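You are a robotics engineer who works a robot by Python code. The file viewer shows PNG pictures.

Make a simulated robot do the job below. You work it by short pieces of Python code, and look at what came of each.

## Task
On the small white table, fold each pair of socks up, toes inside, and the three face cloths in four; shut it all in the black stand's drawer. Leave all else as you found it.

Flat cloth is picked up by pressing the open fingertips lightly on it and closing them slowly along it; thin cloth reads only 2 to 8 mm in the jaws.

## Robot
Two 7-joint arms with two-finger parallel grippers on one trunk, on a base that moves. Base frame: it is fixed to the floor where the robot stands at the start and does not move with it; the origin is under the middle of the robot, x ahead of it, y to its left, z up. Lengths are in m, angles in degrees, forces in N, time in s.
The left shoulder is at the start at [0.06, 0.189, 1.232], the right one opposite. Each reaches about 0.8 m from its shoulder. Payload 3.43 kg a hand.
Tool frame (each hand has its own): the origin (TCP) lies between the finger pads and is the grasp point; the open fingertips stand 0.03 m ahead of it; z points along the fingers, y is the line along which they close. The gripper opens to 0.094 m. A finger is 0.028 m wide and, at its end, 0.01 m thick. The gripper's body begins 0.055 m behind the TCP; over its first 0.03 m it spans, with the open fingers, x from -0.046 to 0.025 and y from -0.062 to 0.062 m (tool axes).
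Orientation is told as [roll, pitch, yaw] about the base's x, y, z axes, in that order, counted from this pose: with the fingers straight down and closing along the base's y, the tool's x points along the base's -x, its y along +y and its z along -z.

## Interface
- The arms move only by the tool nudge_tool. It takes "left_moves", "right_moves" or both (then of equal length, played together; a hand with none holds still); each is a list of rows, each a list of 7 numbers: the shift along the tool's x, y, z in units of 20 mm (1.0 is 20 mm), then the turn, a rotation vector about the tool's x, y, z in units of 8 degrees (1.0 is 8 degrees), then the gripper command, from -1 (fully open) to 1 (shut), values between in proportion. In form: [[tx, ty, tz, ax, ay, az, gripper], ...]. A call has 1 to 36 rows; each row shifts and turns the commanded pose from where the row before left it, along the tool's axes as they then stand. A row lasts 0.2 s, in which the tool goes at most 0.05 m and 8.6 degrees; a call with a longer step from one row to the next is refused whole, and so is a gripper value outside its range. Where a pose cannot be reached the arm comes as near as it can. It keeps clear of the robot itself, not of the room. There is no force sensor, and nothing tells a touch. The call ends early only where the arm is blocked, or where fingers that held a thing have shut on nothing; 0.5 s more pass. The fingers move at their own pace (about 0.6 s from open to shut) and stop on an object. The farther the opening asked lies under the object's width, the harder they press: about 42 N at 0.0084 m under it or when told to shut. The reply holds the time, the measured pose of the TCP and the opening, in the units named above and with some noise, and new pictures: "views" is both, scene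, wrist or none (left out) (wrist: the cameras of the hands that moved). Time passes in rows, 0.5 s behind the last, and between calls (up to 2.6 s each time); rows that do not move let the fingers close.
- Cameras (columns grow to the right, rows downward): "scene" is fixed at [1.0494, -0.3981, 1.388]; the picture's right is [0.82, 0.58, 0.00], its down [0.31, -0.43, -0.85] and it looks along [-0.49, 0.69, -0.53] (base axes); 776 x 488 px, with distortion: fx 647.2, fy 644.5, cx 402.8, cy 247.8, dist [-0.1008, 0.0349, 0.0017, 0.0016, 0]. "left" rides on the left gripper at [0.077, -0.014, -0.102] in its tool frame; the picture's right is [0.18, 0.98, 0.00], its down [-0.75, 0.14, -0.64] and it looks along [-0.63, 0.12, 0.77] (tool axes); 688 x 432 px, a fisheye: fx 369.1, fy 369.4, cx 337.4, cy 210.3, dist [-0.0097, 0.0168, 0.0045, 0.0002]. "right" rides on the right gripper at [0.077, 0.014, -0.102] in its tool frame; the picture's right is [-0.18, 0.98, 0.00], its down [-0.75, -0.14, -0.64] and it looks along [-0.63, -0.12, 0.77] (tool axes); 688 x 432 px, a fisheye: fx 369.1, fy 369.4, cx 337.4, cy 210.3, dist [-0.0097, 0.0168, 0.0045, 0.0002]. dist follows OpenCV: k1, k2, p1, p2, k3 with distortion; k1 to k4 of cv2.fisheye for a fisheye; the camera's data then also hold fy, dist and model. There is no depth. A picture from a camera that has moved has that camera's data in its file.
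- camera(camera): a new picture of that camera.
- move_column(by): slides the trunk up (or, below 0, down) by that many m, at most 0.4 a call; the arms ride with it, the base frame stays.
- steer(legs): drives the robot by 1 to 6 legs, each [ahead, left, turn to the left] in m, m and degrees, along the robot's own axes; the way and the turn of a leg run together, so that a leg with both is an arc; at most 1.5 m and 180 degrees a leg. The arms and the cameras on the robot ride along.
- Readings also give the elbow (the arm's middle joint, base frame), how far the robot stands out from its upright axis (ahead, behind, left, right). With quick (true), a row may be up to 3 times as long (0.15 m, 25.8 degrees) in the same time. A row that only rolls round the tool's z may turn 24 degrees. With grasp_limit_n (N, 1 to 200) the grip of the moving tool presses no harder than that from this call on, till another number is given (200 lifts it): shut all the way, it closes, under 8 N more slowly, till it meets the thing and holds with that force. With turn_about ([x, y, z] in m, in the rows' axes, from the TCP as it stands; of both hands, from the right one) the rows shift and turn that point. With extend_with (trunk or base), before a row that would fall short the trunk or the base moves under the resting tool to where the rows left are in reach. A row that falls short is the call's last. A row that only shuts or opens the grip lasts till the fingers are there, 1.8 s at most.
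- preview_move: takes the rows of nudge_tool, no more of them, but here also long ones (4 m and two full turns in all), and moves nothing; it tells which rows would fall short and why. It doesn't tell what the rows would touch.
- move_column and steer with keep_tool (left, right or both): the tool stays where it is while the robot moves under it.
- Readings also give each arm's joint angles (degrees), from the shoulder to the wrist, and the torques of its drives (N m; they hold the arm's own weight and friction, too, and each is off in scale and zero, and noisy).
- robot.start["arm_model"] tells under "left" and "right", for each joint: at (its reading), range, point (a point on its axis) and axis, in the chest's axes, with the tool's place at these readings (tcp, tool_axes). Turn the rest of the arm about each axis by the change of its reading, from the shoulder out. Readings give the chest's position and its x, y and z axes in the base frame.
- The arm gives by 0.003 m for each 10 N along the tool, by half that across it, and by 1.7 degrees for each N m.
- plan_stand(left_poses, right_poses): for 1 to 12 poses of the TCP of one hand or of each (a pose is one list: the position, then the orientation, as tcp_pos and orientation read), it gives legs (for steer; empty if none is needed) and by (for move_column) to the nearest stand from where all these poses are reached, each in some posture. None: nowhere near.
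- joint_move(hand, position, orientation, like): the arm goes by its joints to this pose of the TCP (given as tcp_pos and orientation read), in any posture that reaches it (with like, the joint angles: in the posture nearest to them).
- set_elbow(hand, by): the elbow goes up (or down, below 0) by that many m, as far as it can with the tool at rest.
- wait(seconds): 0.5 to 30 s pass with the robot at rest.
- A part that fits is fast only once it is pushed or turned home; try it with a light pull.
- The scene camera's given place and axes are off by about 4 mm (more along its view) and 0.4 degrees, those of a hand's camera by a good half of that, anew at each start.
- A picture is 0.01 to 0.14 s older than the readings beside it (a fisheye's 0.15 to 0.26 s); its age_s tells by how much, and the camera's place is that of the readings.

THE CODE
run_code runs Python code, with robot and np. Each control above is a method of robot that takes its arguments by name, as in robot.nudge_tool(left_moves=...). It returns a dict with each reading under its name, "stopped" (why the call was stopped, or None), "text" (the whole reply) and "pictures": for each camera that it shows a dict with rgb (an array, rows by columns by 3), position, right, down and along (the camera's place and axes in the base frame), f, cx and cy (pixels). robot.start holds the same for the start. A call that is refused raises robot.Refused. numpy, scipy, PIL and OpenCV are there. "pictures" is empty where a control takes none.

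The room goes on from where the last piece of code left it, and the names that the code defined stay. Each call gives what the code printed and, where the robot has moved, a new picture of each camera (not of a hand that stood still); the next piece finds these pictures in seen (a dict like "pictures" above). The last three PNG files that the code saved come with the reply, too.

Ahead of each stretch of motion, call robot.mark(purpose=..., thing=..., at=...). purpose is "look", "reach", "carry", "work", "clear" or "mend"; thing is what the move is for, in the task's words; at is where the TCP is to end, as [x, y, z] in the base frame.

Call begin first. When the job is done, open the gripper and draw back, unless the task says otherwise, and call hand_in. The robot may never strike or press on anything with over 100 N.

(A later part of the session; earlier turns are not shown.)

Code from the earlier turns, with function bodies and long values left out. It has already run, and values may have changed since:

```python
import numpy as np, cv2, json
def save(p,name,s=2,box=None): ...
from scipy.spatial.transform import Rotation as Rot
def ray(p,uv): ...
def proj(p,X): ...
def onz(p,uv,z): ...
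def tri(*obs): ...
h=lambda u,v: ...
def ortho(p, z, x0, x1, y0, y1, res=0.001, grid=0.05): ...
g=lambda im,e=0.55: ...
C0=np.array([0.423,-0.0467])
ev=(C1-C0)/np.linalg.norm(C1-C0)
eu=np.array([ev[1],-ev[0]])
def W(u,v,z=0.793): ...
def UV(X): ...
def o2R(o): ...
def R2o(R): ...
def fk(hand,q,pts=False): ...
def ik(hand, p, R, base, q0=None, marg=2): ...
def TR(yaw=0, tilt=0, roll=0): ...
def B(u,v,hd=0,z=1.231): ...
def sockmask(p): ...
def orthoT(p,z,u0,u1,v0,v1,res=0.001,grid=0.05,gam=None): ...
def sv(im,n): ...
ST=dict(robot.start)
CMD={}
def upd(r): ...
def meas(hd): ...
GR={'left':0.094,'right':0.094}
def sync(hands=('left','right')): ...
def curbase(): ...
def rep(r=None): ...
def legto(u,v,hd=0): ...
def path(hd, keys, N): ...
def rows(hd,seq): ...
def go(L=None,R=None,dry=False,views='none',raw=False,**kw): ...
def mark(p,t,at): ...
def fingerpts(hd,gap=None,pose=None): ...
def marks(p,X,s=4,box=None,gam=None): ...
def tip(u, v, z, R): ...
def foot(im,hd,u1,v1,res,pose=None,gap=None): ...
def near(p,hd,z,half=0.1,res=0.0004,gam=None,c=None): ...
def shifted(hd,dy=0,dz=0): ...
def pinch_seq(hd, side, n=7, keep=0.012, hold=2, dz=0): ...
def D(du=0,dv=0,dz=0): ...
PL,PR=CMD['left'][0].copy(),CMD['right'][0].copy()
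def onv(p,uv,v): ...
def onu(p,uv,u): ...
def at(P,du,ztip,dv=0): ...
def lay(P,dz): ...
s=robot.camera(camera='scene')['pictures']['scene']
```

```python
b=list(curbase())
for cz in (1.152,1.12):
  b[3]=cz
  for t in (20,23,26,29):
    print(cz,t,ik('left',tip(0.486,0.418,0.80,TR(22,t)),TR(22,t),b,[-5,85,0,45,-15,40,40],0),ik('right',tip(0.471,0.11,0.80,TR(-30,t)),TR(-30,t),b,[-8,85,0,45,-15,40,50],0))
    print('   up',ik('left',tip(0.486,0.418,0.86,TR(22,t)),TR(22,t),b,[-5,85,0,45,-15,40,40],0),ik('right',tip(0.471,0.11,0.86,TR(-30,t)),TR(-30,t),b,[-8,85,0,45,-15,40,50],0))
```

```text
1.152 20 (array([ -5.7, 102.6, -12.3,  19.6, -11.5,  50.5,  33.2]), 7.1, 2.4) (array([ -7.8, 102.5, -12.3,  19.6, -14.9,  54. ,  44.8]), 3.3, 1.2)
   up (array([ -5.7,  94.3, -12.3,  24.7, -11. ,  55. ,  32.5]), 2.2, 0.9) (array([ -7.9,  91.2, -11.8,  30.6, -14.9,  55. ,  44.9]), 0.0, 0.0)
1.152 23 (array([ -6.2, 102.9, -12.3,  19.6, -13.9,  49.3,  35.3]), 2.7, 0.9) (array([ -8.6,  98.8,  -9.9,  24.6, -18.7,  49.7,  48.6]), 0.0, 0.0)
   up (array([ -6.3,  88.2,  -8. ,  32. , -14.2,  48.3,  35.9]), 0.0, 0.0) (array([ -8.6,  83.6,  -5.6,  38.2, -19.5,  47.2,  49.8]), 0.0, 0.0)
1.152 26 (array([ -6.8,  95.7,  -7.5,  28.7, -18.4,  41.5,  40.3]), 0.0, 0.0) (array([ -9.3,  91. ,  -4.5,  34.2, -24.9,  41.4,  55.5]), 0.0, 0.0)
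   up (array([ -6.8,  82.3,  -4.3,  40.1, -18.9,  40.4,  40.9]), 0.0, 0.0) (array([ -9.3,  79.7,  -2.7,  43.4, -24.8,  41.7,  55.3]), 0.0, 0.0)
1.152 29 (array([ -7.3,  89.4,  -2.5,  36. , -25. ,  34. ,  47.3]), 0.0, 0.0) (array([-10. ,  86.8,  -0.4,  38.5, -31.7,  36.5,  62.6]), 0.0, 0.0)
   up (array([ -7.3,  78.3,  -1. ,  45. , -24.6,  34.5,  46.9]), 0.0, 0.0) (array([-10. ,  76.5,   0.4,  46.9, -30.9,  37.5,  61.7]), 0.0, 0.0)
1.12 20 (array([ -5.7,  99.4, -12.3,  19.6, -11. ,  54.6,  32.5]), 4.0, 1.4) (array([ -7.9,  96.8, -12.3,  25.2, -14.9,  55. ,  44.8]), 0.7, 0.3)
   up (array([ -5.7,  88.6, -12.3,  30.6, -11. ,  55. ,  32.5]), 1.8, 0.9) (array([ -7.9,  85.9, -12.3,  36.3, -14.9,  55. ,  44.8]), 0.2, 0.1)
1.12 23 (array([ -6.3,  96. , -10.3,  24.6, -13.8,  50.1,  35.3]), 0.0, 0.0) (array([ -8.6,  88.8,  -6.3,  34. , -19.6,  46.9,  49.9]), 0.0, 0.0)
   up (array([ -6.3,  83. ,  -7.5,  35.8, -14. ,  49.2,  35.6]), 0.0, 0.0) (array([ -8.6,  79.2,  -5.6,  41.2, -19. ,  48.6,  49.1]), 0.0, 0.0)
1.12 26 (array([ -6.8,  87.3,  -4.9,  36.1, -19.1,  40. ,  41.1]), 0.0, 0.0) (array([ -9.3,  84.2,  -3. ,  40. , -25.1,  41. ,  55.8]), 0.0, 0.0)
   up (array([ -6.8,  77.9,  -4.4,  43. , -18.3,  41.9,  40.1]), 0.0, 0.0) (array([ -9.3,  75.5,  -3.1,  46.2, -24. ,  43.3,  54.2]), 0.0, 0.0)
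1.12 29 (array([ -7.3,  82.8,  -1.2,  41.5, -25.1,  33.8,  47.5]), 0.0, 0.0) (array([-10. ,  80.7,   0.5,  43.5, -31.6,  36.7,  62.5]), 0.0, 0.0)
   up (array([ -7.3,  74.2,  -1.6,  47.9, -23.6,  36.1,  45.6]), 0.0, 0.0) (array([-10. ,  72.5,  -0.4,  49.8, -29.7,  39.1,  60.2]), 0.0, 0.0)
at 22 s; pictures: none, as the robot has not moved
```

```python
mark('clear','grey socks',shifted('left',0.02,0.0))
go(L=[(3,shifted('left',0.02,-0.001),None,0.048),(4,None,None,None)],R=[(3,shifted('right',-0.02,-0.001),None,0.048),(4,None,None,None)])
RL,RR=TR(22,27),TR(-30,25)
gl,gr=(0.487,0.418),(0.472,0.110)
mark('reach','far green sock',tip(*gl,0.80,RL))
r=go(L=[(3,CMD['left'][0]+D(0.005,0,0.045),TR(22,0),None),(9,tip(0.30,0.418,0.875,TR(22,2)),TR(22,2),None),(17,tip(*gl,0.818,RL),RL,None)],
     R=[(3,CMD['right'][0]+D(0.005,0,0.045),TR(-30,0),None),(9,tip(0.29,0.11,0.875,TR(-30,2)),TR(-30,2),None),(17,tip(*gr,0.818,RR),RR,None)])
def cam(n): return robot.camera(camera=n)['pictures'][n]
sv(np.hstack([near(cam('left'),'left',0.799),near(cam('right'),'right',0.802)]),'a.png')
```

```text
left uvz [0.1017 0.4208 0.8367] err mm [-0.6  0.9 -0.3] rot err 0.2 gap 0.0483 q [-5.8, 34.0, 31.8, 114.3, 0.6, -0.3, 26.8] tq [-0.96, -10.76, -3.49, -0.97, 0.06, -0.01, -0.14]
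right uvz [0.0866 0.1083 0.8394] err mm [-0.4  0.   0.4] rot err 0.2 gap 0.0479 q [-7.9, 27.0, 41.6, 111.3, -0.2, 0.2, 38.1] tq [-0.84, -9.44, -6.58, -0.86, 0.02, -0.08, -0.01]
t 24.1 base [-0.2438  0.2587] 0.0 chest z 1.1477 out [0.4, 0.25, 0.26, 0.26]
left uvz [0.4744 0.4121 0.8514] err mm [ 0.  -0.8  1.2] rot err 0.2 gap 0.0483 q [-7.4, 85.1, -0.3, 35.4, -21.5, 37.8, 43.8] tq [-0.85, -20.09, -6.64, -6.56, -0.24, -0.57, -0.06]
right uvz [0.4611 0.1174 0.851 ] err mm [0.1 1.1 0.7] rot err 0.3 gap 0.0479 q [-8.9, 84.0, 1.6, 34.1, -23.0, 42.9, 53.7] tq [-0.68, -17.65, -11.33, -5.59, -0.41, -0.45, -0.02]
t 28.2 base [-0.2438  0.2587] 0.0 chest z 1.1487 out [0.75, 0.25, 0.26, 0.26]
at 28 s; pictures: scene, right, left, a.png
```

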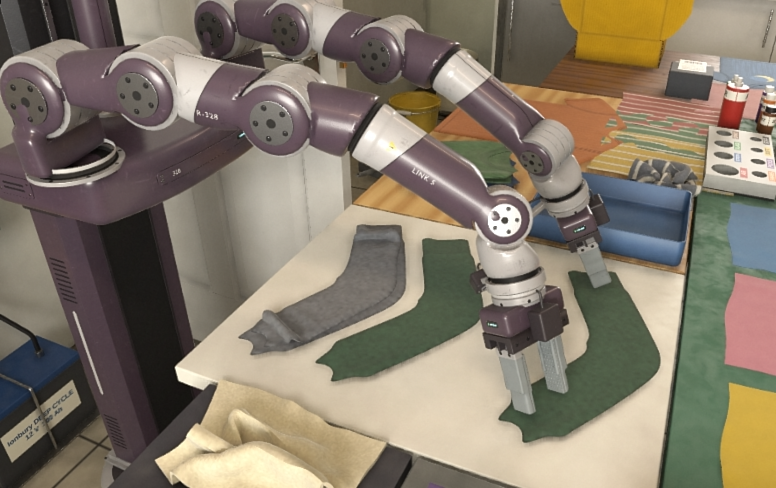

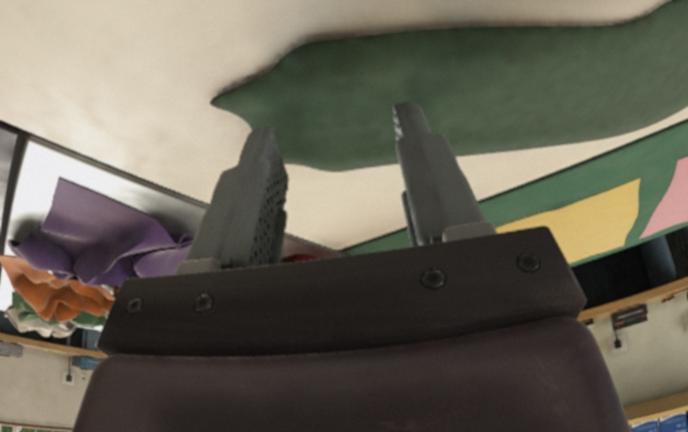

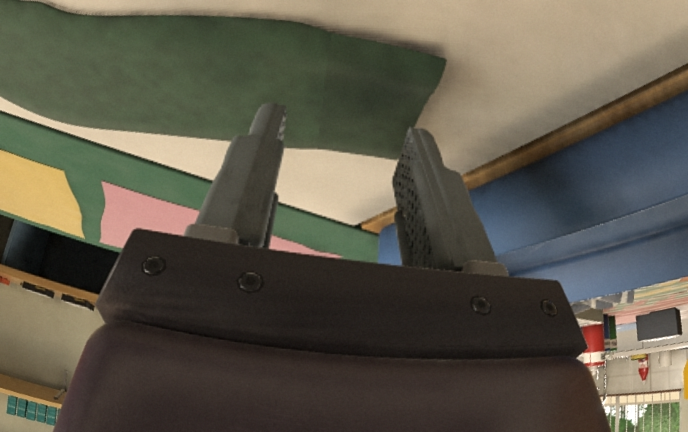

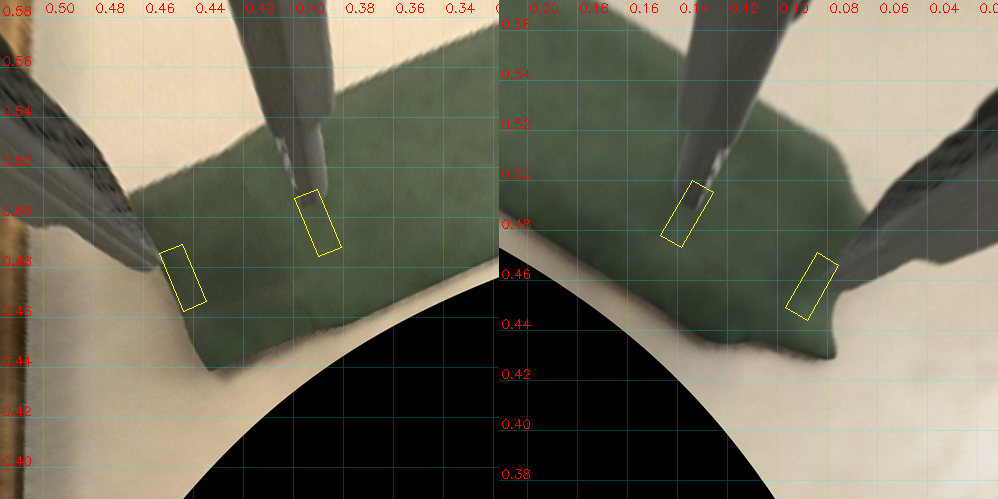

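```python
gl=(0.488,0.416)
r=go(L=[(2,tip(*gl,0.804,RL),RL,None),(4,tip(*gl,0.7985,RL),RL,None)],R=[(2,tip(*gr,0.807,RR),RR,None),(4,tip(*gr,0.802,RR),RR,None)])
```

```text
left uvz [0.4755 0.4099 0.8335] err mm [ 0.1 -1.   2.8] rot err 0.2 gap 0.0483 q [-7.6, 91.0, -2.6, 30.1, -21.0, 39.3, 43.2] tq [-1.13, -17.19, -5.8, -5.96, -0.03, -0.25, -0.12]
right uvz [0.462  0.1172 0.8385] err mm [1.  0.9 4.2] rot err 0.3 gap 0.0479 q [-8.9, 87.0, 0.9, 31.7, -23.1, 42.5, 53.7] tq [-1.25, -13.05, -8.48, -3.76, 0.02, 0.06, -0.05]
t 29.4 base [-0.2439  0.2587] 0.0 chest z 1.1486 out [0.75, 0.25, 0.26, 0.26]
at 29 s; pictures: scene, right, left
```

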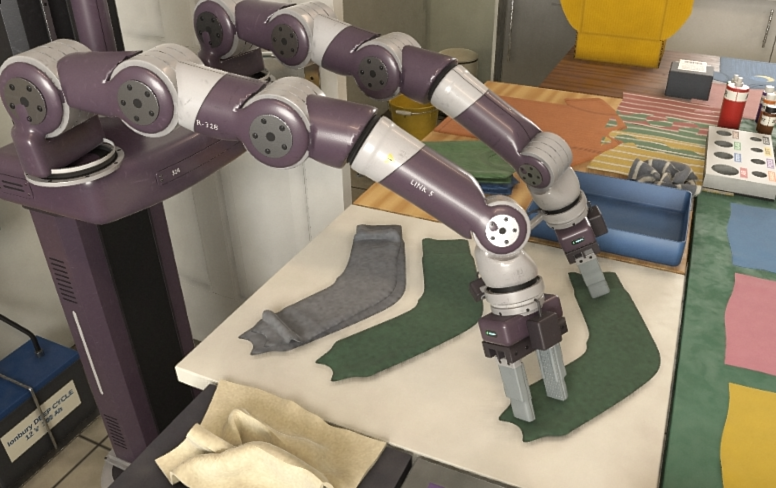

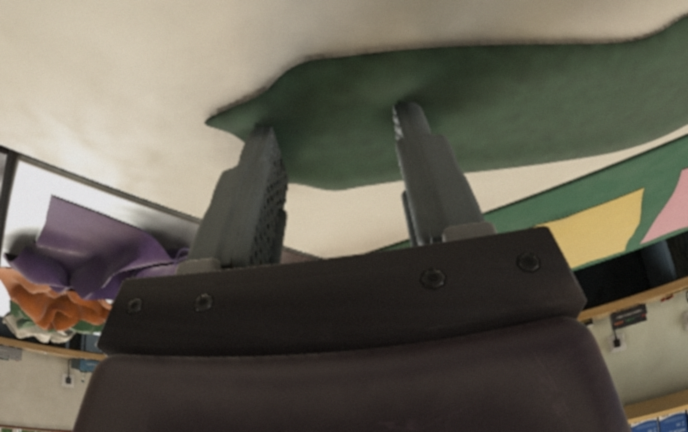

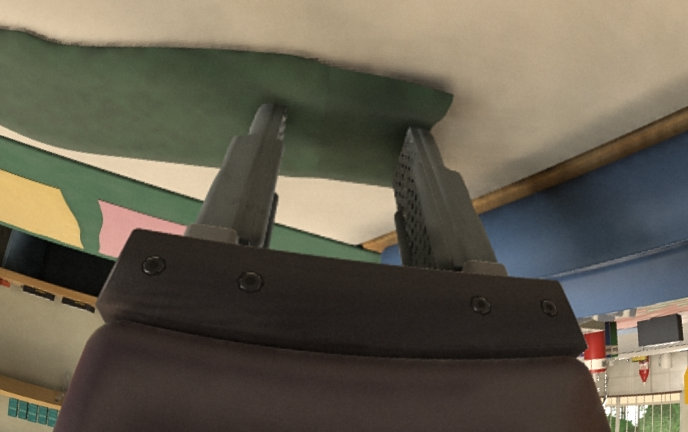

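```python
def pinch_seq(hd,side,n=7,keep=0.013,last=0.006,dz=0):
    p,R=CMD[hd]; o0=GR[hd]; y=R[:,1].copy(); y[2]=0; y/=np.linalg.norm(y); seq=[]
    for i in range(1,n+1):
        o=o0+(keep-o0)*i/n
        seq.append((p+y*side*(o0-o)/2+np.array([0,0,dz*i/n]),R,o))
    q=seq[-1][0]+y*side*(keep-last)/2
    seq+= [(q,R,0.0)]*2
    return seq
mark('reach','far green sock',shifted('left',-0.02))
r=go(L=pinch_seq('left',-1),R=pinch_seq('right',1),raw=True)
```

```text
left uvz [0.481  0.3942 0.8335] err mm [-2.2  2.8  2.8] rot err 0.3 gap 0.0029 q [-9.0, 101.3, -8.9, 17.0, -18.3, 48.1, 40.3] tq [-1.19, -16.47, -5.19, -5.85, 0.09, -0.18, -0.11]
right uvz [0.4695 0.1323 0.8387] err mm [-2.  -2.2  4.4] rot err 0.4 gap 0.0042 q [-10.1, 97.9, -7.1, 19.7, -20.1, 51.3, 50.2] tq [-1.04, -14.61, -8.98, -3.79, 0.06, 0.1, -0.05]
t 31.2 base [-0.2438  0.2587] 0.0 chest z 1.1466 out [0.75, 0.25, 0.26, 0.26]
at 31 s; pictures: scene, right, left
```

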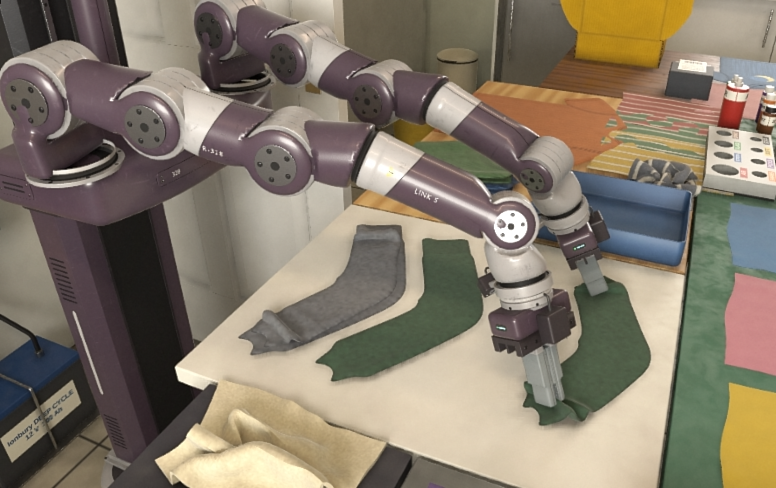

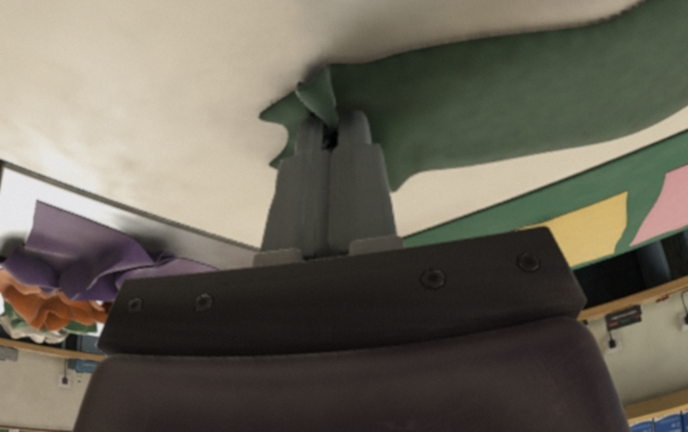

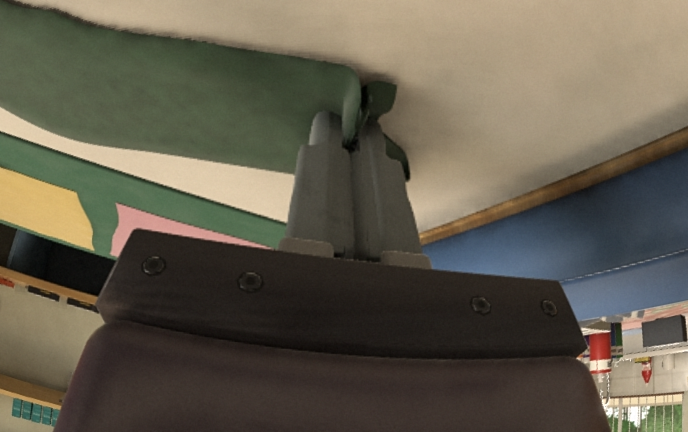

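```python
def tipof(hd,cmd=True):
    p,R=CMD[hd] if cmd else meas(hd); q=UV(p+R[:,2]*0.03); q[2]-=0.012*abs(R[2,0]); return q
tl,tr=tipof('left'),tipof('right'); print(tl,tr)
def keys(t,yaw,t0,dz,dv):
    out=[]
    for n,du,z,tt in [(4,-0.003,0.86,t0),(8,-0.06,0.912,t0-3),(14,-0.20,0.905,17),(16,-0.228,0.878,16),(18,-0.248,0.843,15),(21,-0.255,0.8085,15)]:
        R=TR(yaw,tt); out.append((n,tip(t[0]+du,t[1]+(dv if n>4 else 0),z+dz,R),R,0))
    return out
KL,KR=keys(tl,22,27,0,0.0),keys(tr,-30,25,0.002,0.0)
go(L=KL,R=KR,dry=True)
mark('carry','far green sock onto its mate',KL[-1][1])
r=go(L=KL,R=KR)
sv(orthoT(cam('scene'),0.802,-0.03,0.38,0,0.52,res=0.0006),'a.png')
```

```text
[0.4959     0.3965     0.79845211] [0.4825     0.1282     0.80202858]
left_moves 21 max step 0.0256 1.4
right_moves 21 max step 0.0258 1.0
every row is in reach
left uvz [0.2289 0.3969 0.8412] err mm [-4.8  3.3  0.6] rot err 0.5 gap 0.0029 q [-11.4, 32.2, 44.0, 85.6, -57.4, 9.6, 88.9] tq [-0.66, -13.27, -4.49, -3.06, -0.01, -0.19, -0.1]
right uvz [0.2161 0.1289 0.8443] err mm [-4.7 -3.2  1.7] rot err 0.3 gap 0.0029 q [-13.4, 32.1, 42.1, 89.1, -61.6, 11.4, 103.6] tq [-0.65, -11.72, -8.84, -2.77, -0.08, -0.07, -0.11]
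t 35.9 base [-0.2438  0.2587] 0.0 chest z 1.1476 out [0.5, 0.25, 0.27, 0.27]
at 36 s; pictures: scene, right, left, a.png
```

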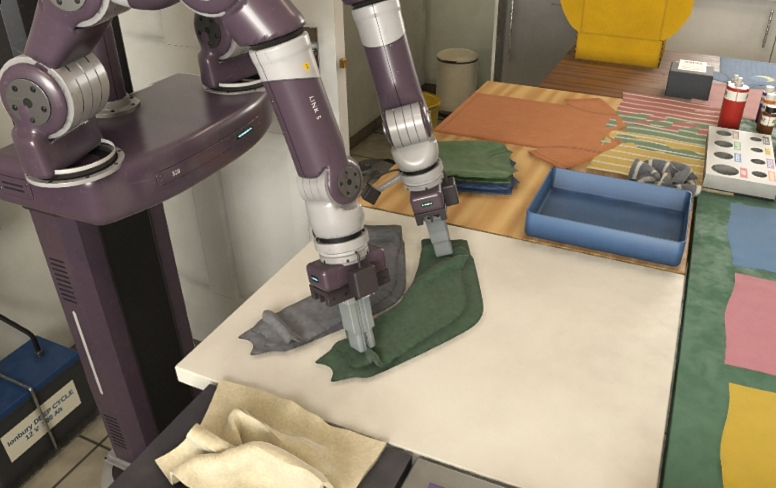

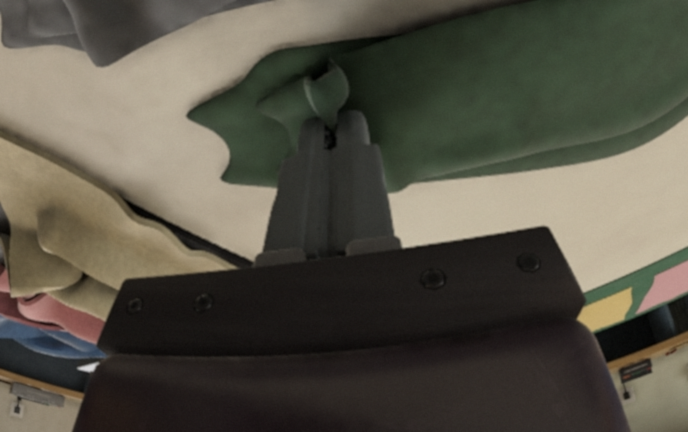

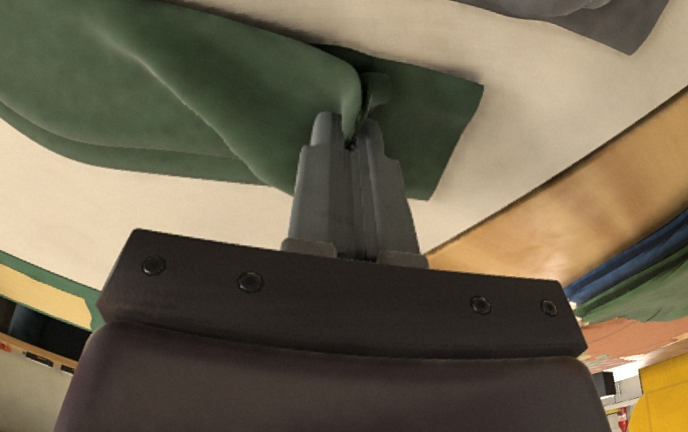

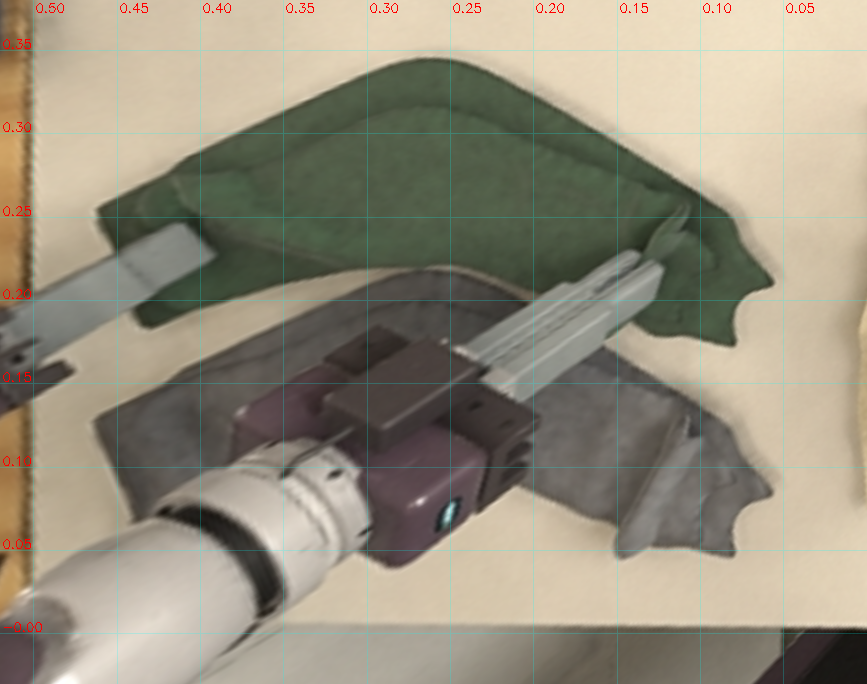

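```python
sync()
tl,tr=tipof('left'),tipof('right'); print(tl,tr)
def keys2(t,yaw,dz,dv):
    R=TR(yaw,15)
    return [(n,tip(t[0]+du,t[1]+dv*f,z+dz,R),R,0) for n,du,z,f in [(3,0.025,0.872,0.6),(6,0.068,0.912,1),(8,0.060,0.897,1),(10,0.036,0.872,1),(12,0.018,0.84,1),(15,0.011,0.808,1)]]
KL,KR=keys2(tl,22,0,-0.009),keys2(tr,-30,0.002,0.009)
mark('mend','far green sock onto its mate',KL[-1][1])
r=go(L=KL,R=KR)
sv(orthoT(cam('scene'),0.802,-0.03,0.38,0,0.52,res=0.0006),'a.png')
```

```text
[0.2363     0.3998     0.80905373] [0.2229     0.1252     0.81219417]
left uvz [0.2405 0.3884 0.8399] err mm [ 0.4  0.5 -0.2] rot err 0.4 gap 0.0029 q [-12.2, 37.5, 36.4, 87.3, -52.5, 10.1, 85.3] tq [-0.66, -13.58, -4.49, -3.11, 0.0, -0.19, -0.16]
right uvz [0.2272 0.1378 0.8415] err mm [ 0.  -0.3 -0.6] rot err 0.3 gap 0.0029 q [-14.3, 37.0, 35.8, 89.8, -57.2, 12.2, 99.9] tq [-0.62, -11.36, -8.69, -2.53, -0.05, 0.05, -0.11]
t 39.4 base [-0.2438  0.2587] 0.0 chest z 1.1476 out [0.52, 0.25, 0.27, 0.27]
at 39 s; pictures: scene, right, left, a.png
```

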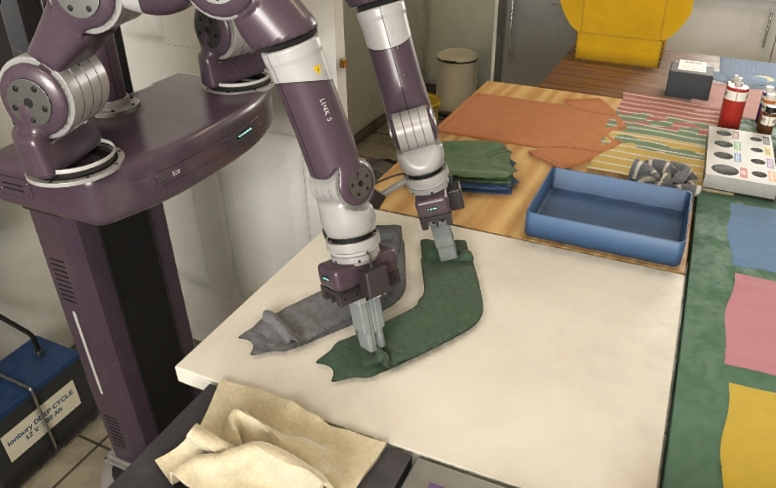

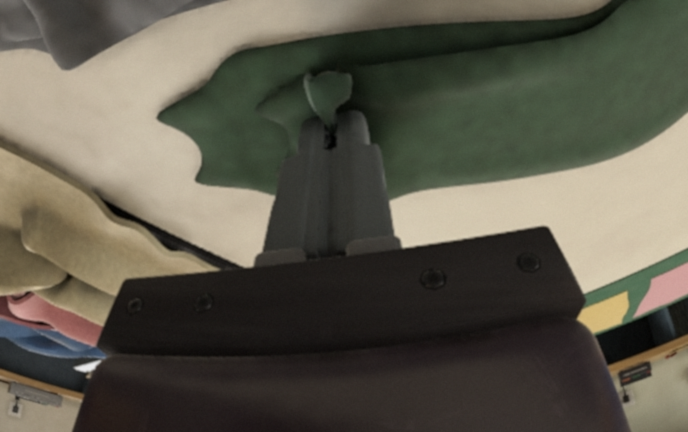

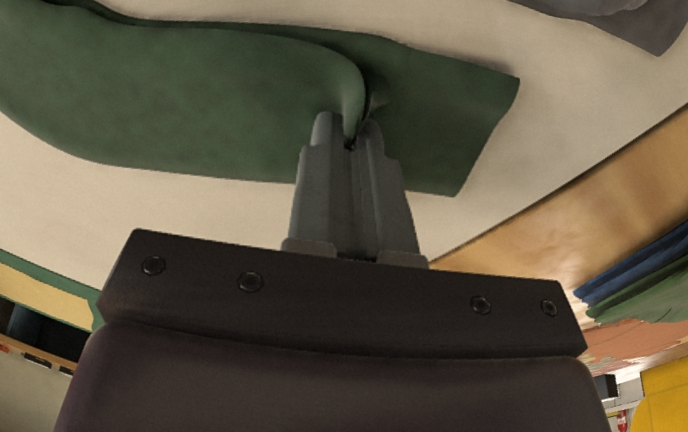

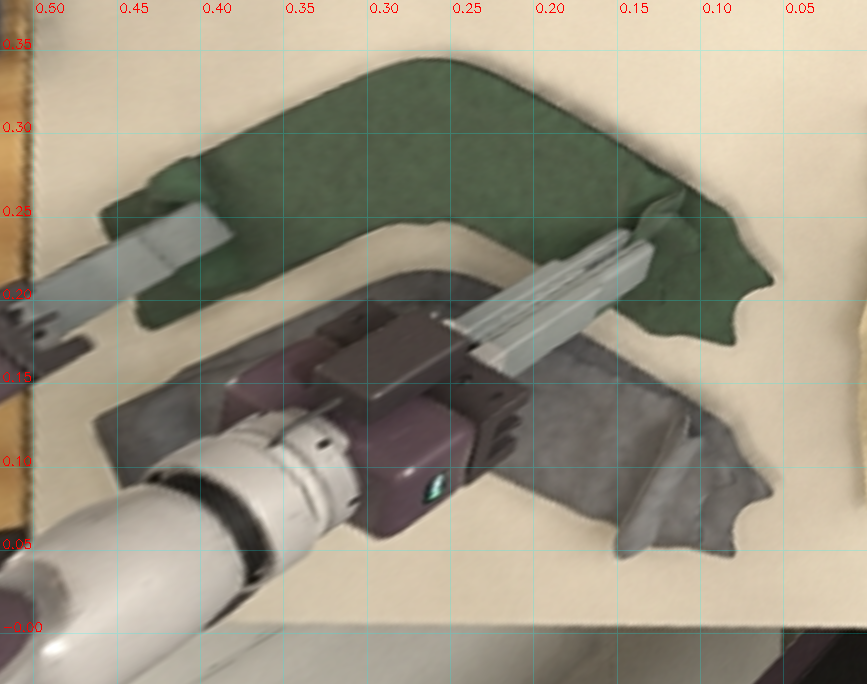

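```python
def sweep_seq(hd,side,o1,dz,n=5,R1=None,pre=2):
    # sink by dz, then open to o1 with the finger on `side` staying still
    p,R=CMD[hd]; t=tipof(hd); R1=R if R1 is None else R1
    y=R1[:,1].copy(); y[2]=0; y/=np.linalg.norm(y); seq=[]
    rv=Rot.from_matrix(R1@R.T).as_rotvec()
    for i in range(1,pre+1):
        Q=Rot.from_rotvec(rv*i/pre).as_matrix()@R
        seq.append((tip(t[0],t[1],t[2]+dz*i/pre,Q),Q,0.0))
    p1=seq[-1][0]; os=np.linspace(0.004,o1,n+1)
    for i in range(1,n+2):
        seq.append((p1-y*side*(os[min(i,n)]-0.004)/2,R1,os[i-1] if i>1 else 0.0))
    return seq
mark('clear','green socks',shifted('right',-0.026,-0.007))
r=go(L=sweep_seq('left',-1,0.054,-0.007,R1=TR(22,4)),R=sweep_seq('right',1,0.054,-0.006,R1=TR(-30,4)),raw=True)
sv(np.hstack([near(cam('left'),'left',0.806),near(cam('right'),'right',0.808)]),'a.png')
```

```text
left uvz [0.2364 0.4126 0.8342] err mm [ 0.4 -0.6  2.4] rot err 0.3 gap 0.0544 q [-5.9, 55.3, 5.6, 100.6, -6.1, 15.1, 33.7] tq [-0.26, -12.24, -3.27, -2.17, -0.1, 0.14, -0.12]
right uvz [0.2196 0.1142 0.8367] err mm [0.  0.6 1.9] rot err 0.1 gap 0.0542 q [-7.3, 53.2, 6.5, 104.5, -10.8, 12.7, 47.8] tq [-0.37, -10.46, -6.49, -1.79, -0.18, 0.26, -0.06]
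t 41.3 base [-0.2438  0.2587] 0.0 chest z 1.1476 out [0.52, 0.25, 0.26, 0.26]
at 41 s; pictures: scene, right, left, a.png
```

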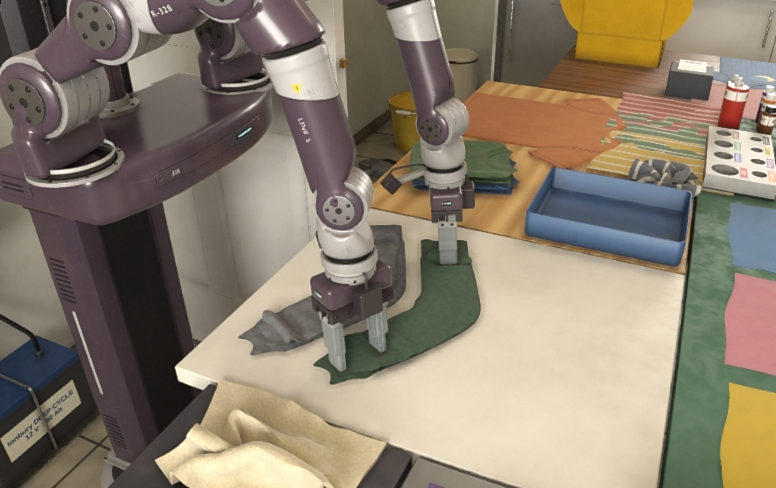

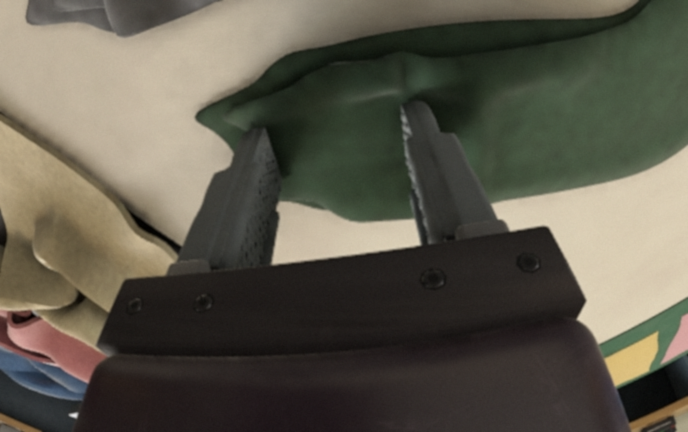

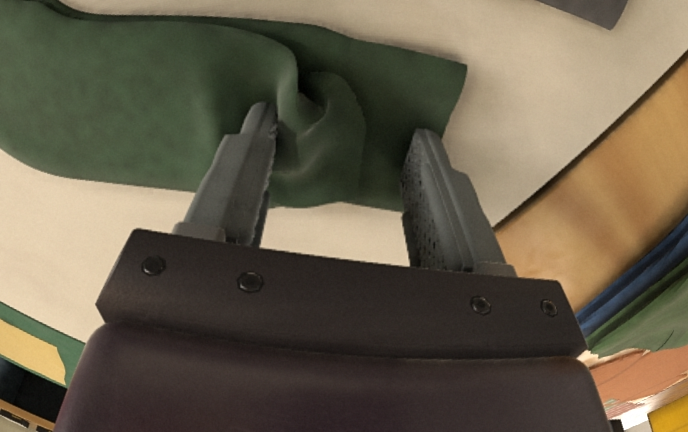

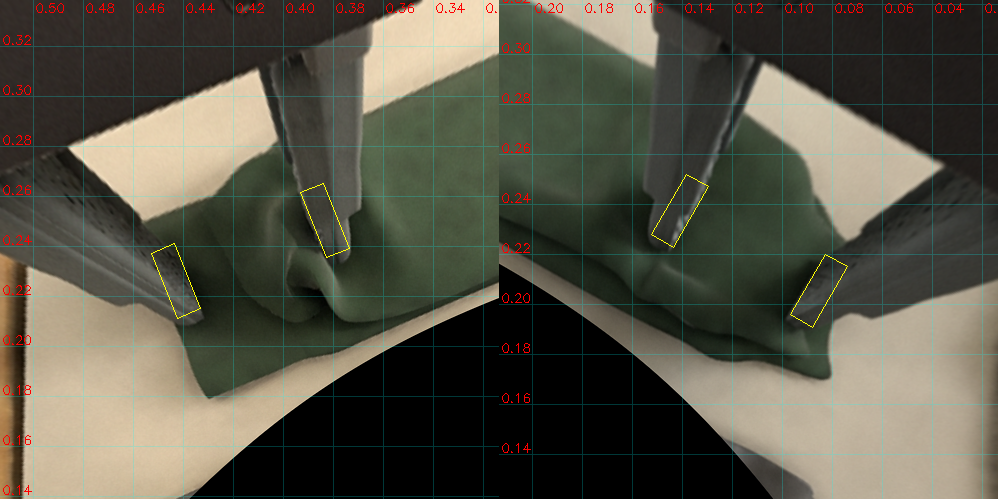

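```python
def fpose(u,v,z,R,gap,side):
    # TCP that puts the pad edge of the finger on `side` at (u,v), lowest corner at z
    p=W(u,v,z)-R@np.array([0,side*gap/2,0.03]); p[2]+=0.012*abs(R[2,0]); return p
def fof(hd,side,cmd=False):
    p,R=CMD[hd] if cmd else meas(hd); gp=GR[hd] if cmd else ST[hd+'_finger_gap']
    q=UV(p+R@np.array([0,side*gp/2,0.03])); q[2]-=0.012*abs(R[2,0]); return q
print(fof('right',1),fof('left',-1))
pl=CMD['left'][0]; yl=TR(22)[:,1]
mark('clear','green socks',W(0.14,0.63,0.97))
go(L=[(1,pl+D(0,0,0.007),None,None),(6,pl+D(0,0,0.0075)+yl*0.058,TR(22,4),None),(8,pl+D(0,0,0.04)+yl*0.075,TR(20,2),None),(14,W(0.15,0.62,0.96),TR(15),0.07)])
Rg=TR(-30,0,6)
mark('reach','toes of the green pair',fpose(0.232,0.138,0.803,Rg,0.074,1))
r=go(R=[(1,CMD['right'][0]+D(0,0,0.012),None,None),(4,fpose(0.231,0.139,0.815,Rg,0.076,1),Rg,0.076),(7,fpose(0.231,0.139,0.8035,Rg,0.076,1),Rg,0.076)])
print(fof('right',1),fof('right',-1))
```

```text
[0.235      0.1367     0.80596292] [0.2485     0.3881     0.80360471]
left uvz [0.15   0.6197 0.9591] err mm [ 0.  -0.3 -0.9] rot err 0.3 gap 0.0701 q [27.1, 33.5, 3.7, 114.1, -0.3, 28.9, -11.9] tq [-0.27, -12.59, -4.24, -3.99, 0.08, 0.02, -0.12]
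right uvz [0.2196 0.1147 0.8365] err mm [0.  1.1 1.7] rot err 0.1 gap 0.054 q [-7.2, 53.4, 6.4, 104.3, -10.4, 12.9, 47.4] tq [-0.54, -10.46, -6.81, -2.46, -0.12, -0.17, -0.02]
t 45.3 base [-0.2439  0.2587] 0.0 chest z 1.1476 out [0.5, 0.25, 0.41, 0.26]
left uvz [0.15   0.621  0.9587] err mm [ 0.   1.  -1.3] rot err 0.4 gap 0.0701 q [27.1, 33.7, 3.7, 113.9, -0.3, 28.9, -11.9] tq [-1.15, -12.4, -4.36, -4.35, 0.02, 0.01, -0.11]
right uvz [0.2106 0.1046 0.8362] err mm [0.1 1.  6.8] rot err 1.3 gap 0.0756 q [-2.5, 52.2, 8.0, 105.5, 19.6, 12.1, 13.2] tq [-0.05, -4.54, -2.47, 0.5, -0.07, -0.11, -0.12]
t 47.2 base [-0.2438  0.2587] 0.0 chest z 1.1479 out [0.49, 0.25, 0.41, 0.26]
[0.2306     0.1395     0.80943717] [0.1933     0.074      0.80303717]
at 47 s; pictures: scene, right, left
```

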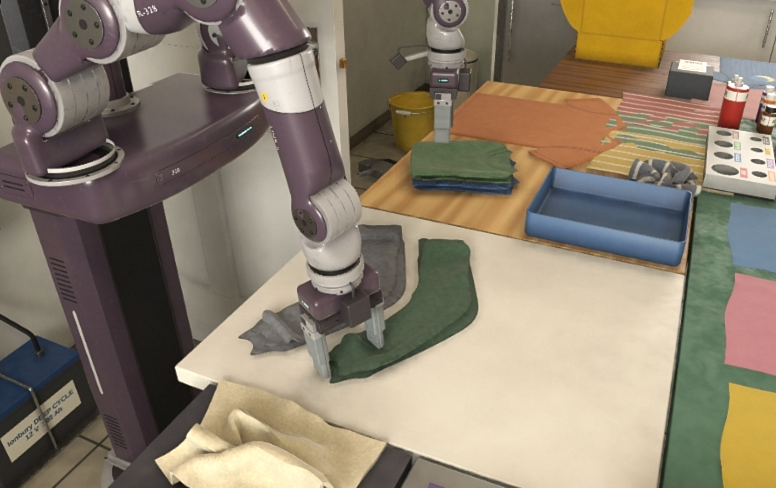

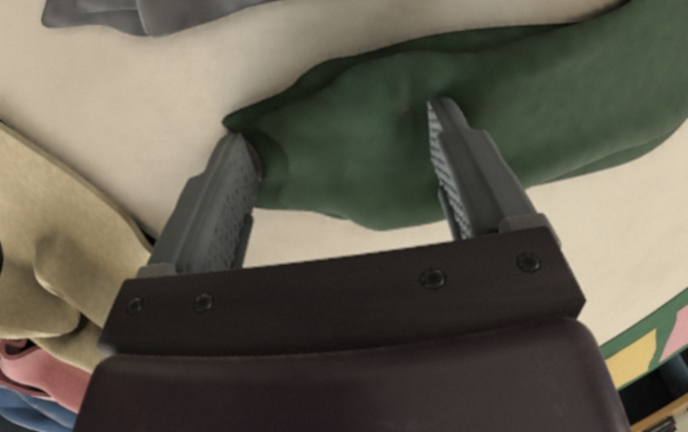

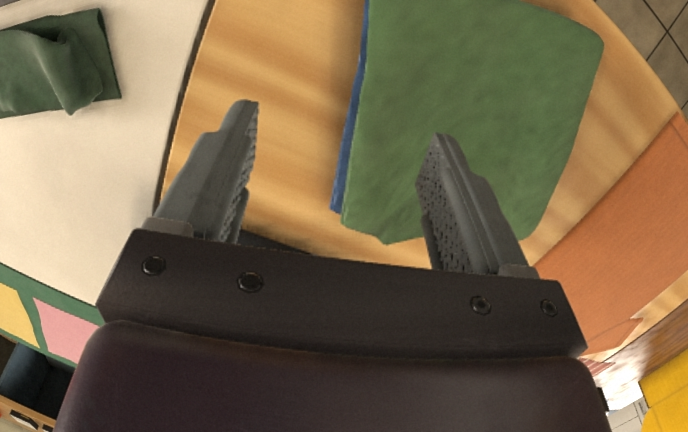

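```python
def edge_seq(hd,side,ztab,zst,press=0.0028,step=0.009,last=0.006,drift=0.0):
    # finger on `side` stays on the stack; the other slides on the table
    p,R=CMD[hd]; o0=GR[hd]; f=fof(hd,side,True); s=abs(R[2,1]); y=UV(W(0,0)+R[:,1])[:2]; y=y/np.linalg.norm(y)
    n=int(np.ceil((o0-0.013)/step)); os=list(np.linspace(o0,0.013,n+1))+[last,last,last]
    seq=[]
    for i in range(1,len(os)):
        o=os[i]; z=max(zst,ztab+(o+0.007)*s)-press; c=f[:2]-y*side*drift*(o0-o)
        og=os[i-1]; seq.append((fpose(c[0],c[1],z,R,o,side),R,og if og>0.0125 else 0.0))
    return seq
ZTAB={'right':0.8023,'left':0.7992}
mark('work','toes of the green pair',fpose(0.231,0.139,0.8035,Rg,0.006,1))
r=go(R=edge_seq('right',1,ZTAB['right'],0.806),raw=True)
```

```text
left uvz [0.1501 0.6199 0.9595] err mm [ 0.1 -0.1 -0.5] rot err 0.3 gap 0.0701 q [27.2, 33.5, 3.7, 114.0, -0.2, 28.9, -11.9] tq [-0.7, -12.24, -4.31, -4.04, 0.02, -0.11, -0.16]
right uvz [0.2275 0.1339 0.8351] err mm [-0.4  0.2  2.4] rot err 0.2 gap 0.0063 q [-6.2, 54.1, 6.9, 101.8, 19.7, 14.3, 17.1] tq [-0.87, -10.39, -6.52, -2.17, -0.05, -0.2, -0.05]
t 54.3 base [-0.2438  0.2587] 0.0 chest z 1.1476 out [0.51, 0.25, 0.41, 0.26]
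at 54 s; pictures: scene, right
```

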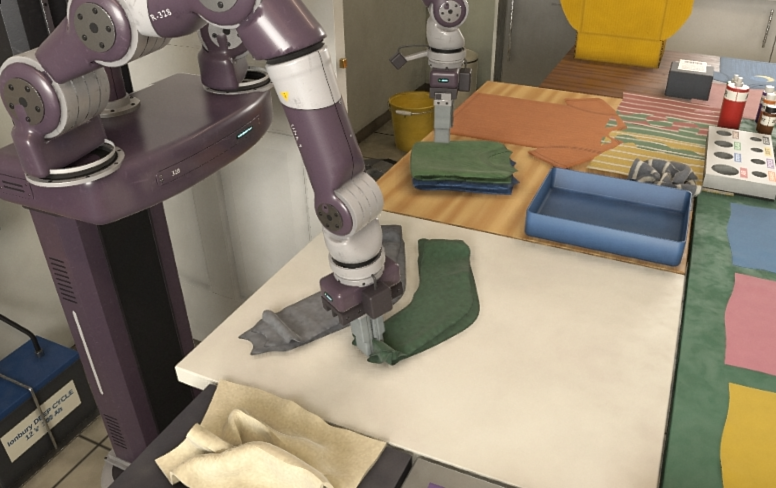

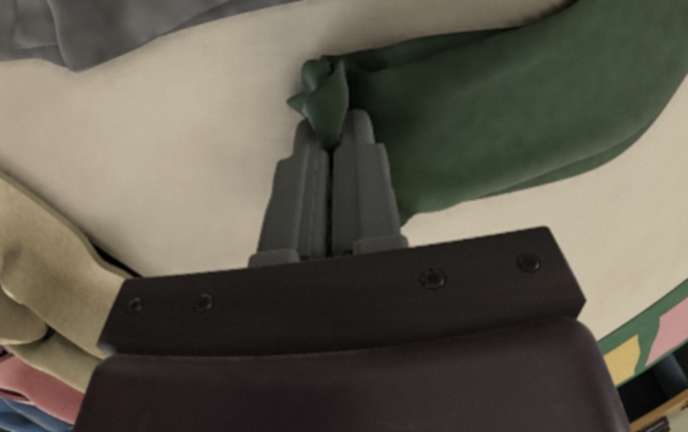

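```python
def tp(u,v,z,R): return W(u,v,z)-R[:,2]*0.03
def K(n,u,v,z,R,o=None): return (n,tp(u,v,z,R),R,o)
KR=[K(3,0.236,0.153,0.842,TR(-28,0,-2),0),K(6,0.252,0.195,0.872,TR(-22,0,-16),0),K(9,0.270,0.243,0.86,TR(-15,0,-30),0),K(13,0.278,0.266,0.826,TR(-12,0,-40),0)]
go(R=KR,dry=True)
mark('work','fold green toes in',KR[-1][1])
r=go(R=KR)
sv(marks(cam('scene'),None,4,(300,200,520,390)),'a.png')
```

```text
right_moves 13 max step 0.0222 5.6
right hand would fall short: row 7, 8, 9, 10, 11, 12, 13 (row 7: joint 6 at its end (1 is at the shoulder); short by 0.014 m and 4.0 degrees; no clear posture reaches the last pose from here; it does with the base 0.1 m ahead and 0.0 to the left; it does with the tool turned by [30.0, 0.0, 0.0] degrees about the base axes; with extend_with the robot looks for a place from which the rows are in reach)
left uvz [0.1502 0.6198 0.9595] err mm [ 0.2 -0.2 -0.5] rot err 0.4 gap 0.0701 q [27.2, 33.3, 3.7, 114.2, -0.2, 28.8, -11.9] tq [-0.46, -11.8, -4.19, -4.25, 0.1, -0.03, -0.19]
right uvz [0.2566 0.2106 0.8995] err mm [-25.4 -74.3  50.5] rot err 23.8 gap 0.0061 q [-23.2, 62.5, -4.6, 80.9, -15.5, 55.0, 55.0] tq [-0.35, -15.06, -9.48, -3.92, -0.23, 0.21, -0.08]
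t 56.2 base [-0.2438  0.2587] 0.0 chest z 1.1476 out [0.57, 0.25, 0.41, 0.27]
at 56 s; pictures: scene, right, a.png
```

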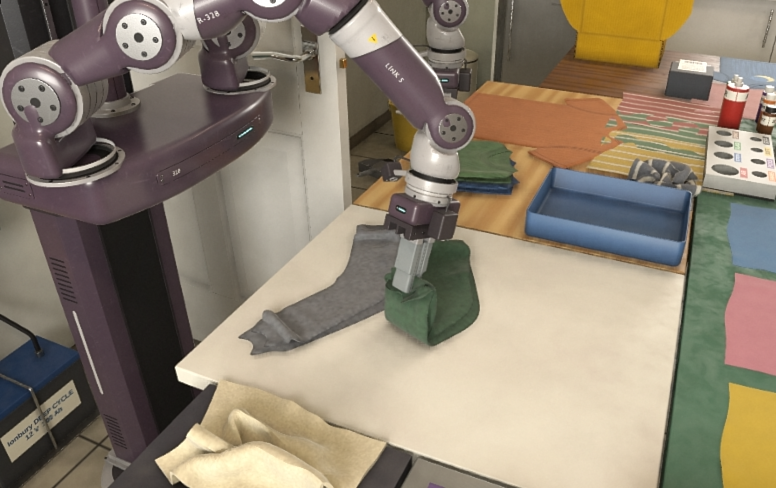

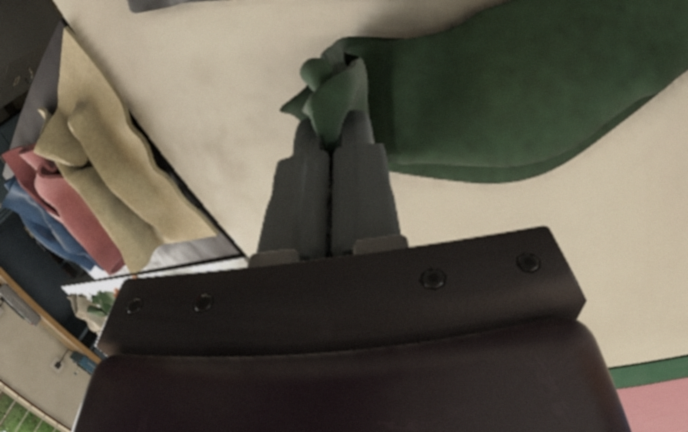

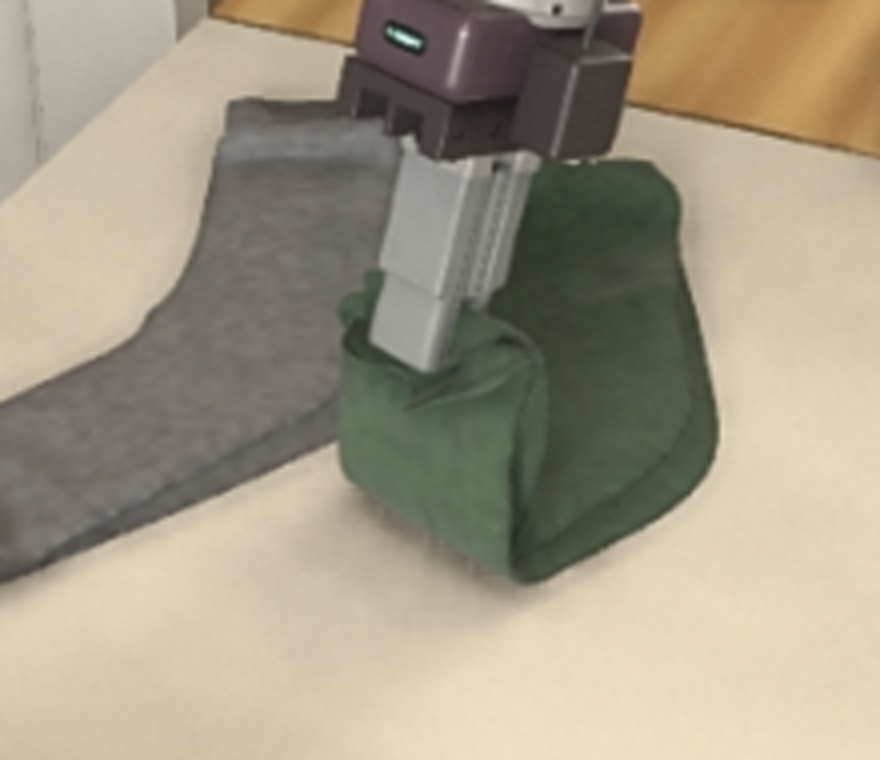

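```python
_go=go
def go(L=None,R=None,dry=False,views='none',raw=False,force=False,**kw):
    K_={k:v for k,v in(('left',L),('right',R)) if v}
    if raw:
        N=max(len(v) for v in K_.values()); SQ={k:list(v)+[v[-1]]*(N-len(v)) for k,v in K_.items()}
    else:
        N=max(v[-1][0] for v in K_.values()); SQ={hd:path(hd,v,N) for hd,v in K_.items()}
    A={hd+'_moves':rows(hd,s) for hd,s in SQ.items()}
    for k,v in A.items():
        v=np.array(v); ms=np.linalg.norm(v[:,:3],axis=1).max()*0.02; mr=np.linalg.norm(v[:,3:6],axis=1).max()*8
        if dry or ms>0.05 or mr>8.6: print(k,len(v),'max step',round(ms,4),round(mr,1))
    t=robot.preview_move(**A)['text']
    if dry: print(t[:700]); return SQ
    if 'every row is in reach' not in t and not force: raise RuntimeError('NOT MOVED: '+t[:700])
    if views!='none': kw['views']=views
    r=robot.nudge_tool(**A,**kw); upd(r)
    for hd,s in SQ.items():
        CMD[hd]=(s[-1][0],s[-1][1]); GR[hd]=s[-1][2]
    rep2(r,SQ.keys())
    bad=[hd for hd in SQ if np.linalg.norm(meas(hd)[0]-CMD[hd][0])>0.02]
    if r['stopped'] or bad:
        print(r['text'][:500]); sync(SQ.keys()); raise RuntimeError('ended short')
    return r
def rep2(r,hands):
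    if r is not None and r['stopped']: print('STOPPED',r['stopped'])
    for hd in hands:
        p,R=meas(hd)
        print(hd,'tip',tipof(hd,False).round(4),'err',((UV(p)-UV(CMD[hd][0]))*1000).round(1),round(np.degrees(Rot.from_matrix(R@CMD[hd][1].T).magnitude()),1),'gap',ST[hd+'_finger_gap'],'q',np.round(ST[hd+'_joint angles']).astype(int).tolist(),'tq',ST[hd+'_joint torques'][:4],'cz',ST['chest position'][2])
sync(['right']); print(tipof('right'))
b=curbase()
for ro in (-10,-15,-20,-25):
  for t in (0,10,18):
    R=TR(-12,t,ro); print(ro,t,ik('right',tp(0.278,0.266,0.826,R),R,b,ST['right_joint angles'],1))
```

```text
[0.2532     0.2019     0.87097906]
-10 0 (array([-26.8,  72.2,  -5.9,  70.1, -10.1,  50.5,  45.7]), 0.0, 0.0)
-10 10 (array([-29.7,  66.2,  -2.2,  79.7, -23.3,  38.1,  61.3]), 0.0, 0.0)
-10 18 (array([-32.3,  61.9,   2.9,  83.9, -39.8,  31.8,  80.2]), 0.0, 0.0)
-15 0 (array([-28.4,  76.9, -12.3,  70.7, -14. ,  54. ,  49.5]), 1.9, 1.5)
-15 10 (array([-31.4,  69.6,  -3.7,  75. , -25.2,  45.5,  63.5]), 0.0, 0.0)
-15 18 (array([-33.9,  65.7,   0.2,  80.1, -38.5,  39.3,  79.6]), 0.0, 0.0)
-20 0 (array([-29.8,  77.1, -12.3,  71.4, -17.9,  54. ,  53.1]), 6.0, 4.8)
-20 10 (array([-32.9,  73.5,  -5.2,  69.6, -26.6,  53.1,  64.8]), 0.0, 0.0)
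-20 18 (array([-35.3,  69.8,  -2. ,  75.4, -37.5,  47.1,  78.9]), 0.0, 0.0)
-25 0 (array([-31.1,  77.3, -12.3,  72.2, -21.4,  54. ,  56.3]), 10.1, 8.2)
-25 10 (array([-33.9,  77.6, -12.3,  73.3, -29.5,  54. ,  67.7]), 4.1, 3.4)
-25 18 (array([-36.5,  77.9, -12.3,  74.9, -37.1,  54. ,  78.5]), 0.5, 0.5)
at 56 s; pictures: none, as the robot has not moved
```

```python
KR=[K(3,0.270,0.245,0.858,TR(-16,6,-16),0),K(7,0.277,0.268,0.822,TR(-12,8,-15),0)]
mark('work','fold green toes in',KR[-1][1])
r=go(R=KR)
sv(marks(cam('scene'),None,4,(300,200,520,390)),'a.png')
```

```text
right tip [0.2772 0.2677 0.8199] err [ 0.2 -0.2 -0.4] 0.2 gap 0.0061 q [-31, 70, -3, 73, -23, 47, 61] tq [-0.01, -15.26, -10.44, -4.37] cz 1.1476
at 59 s; pictures: scene, right, a.png
```

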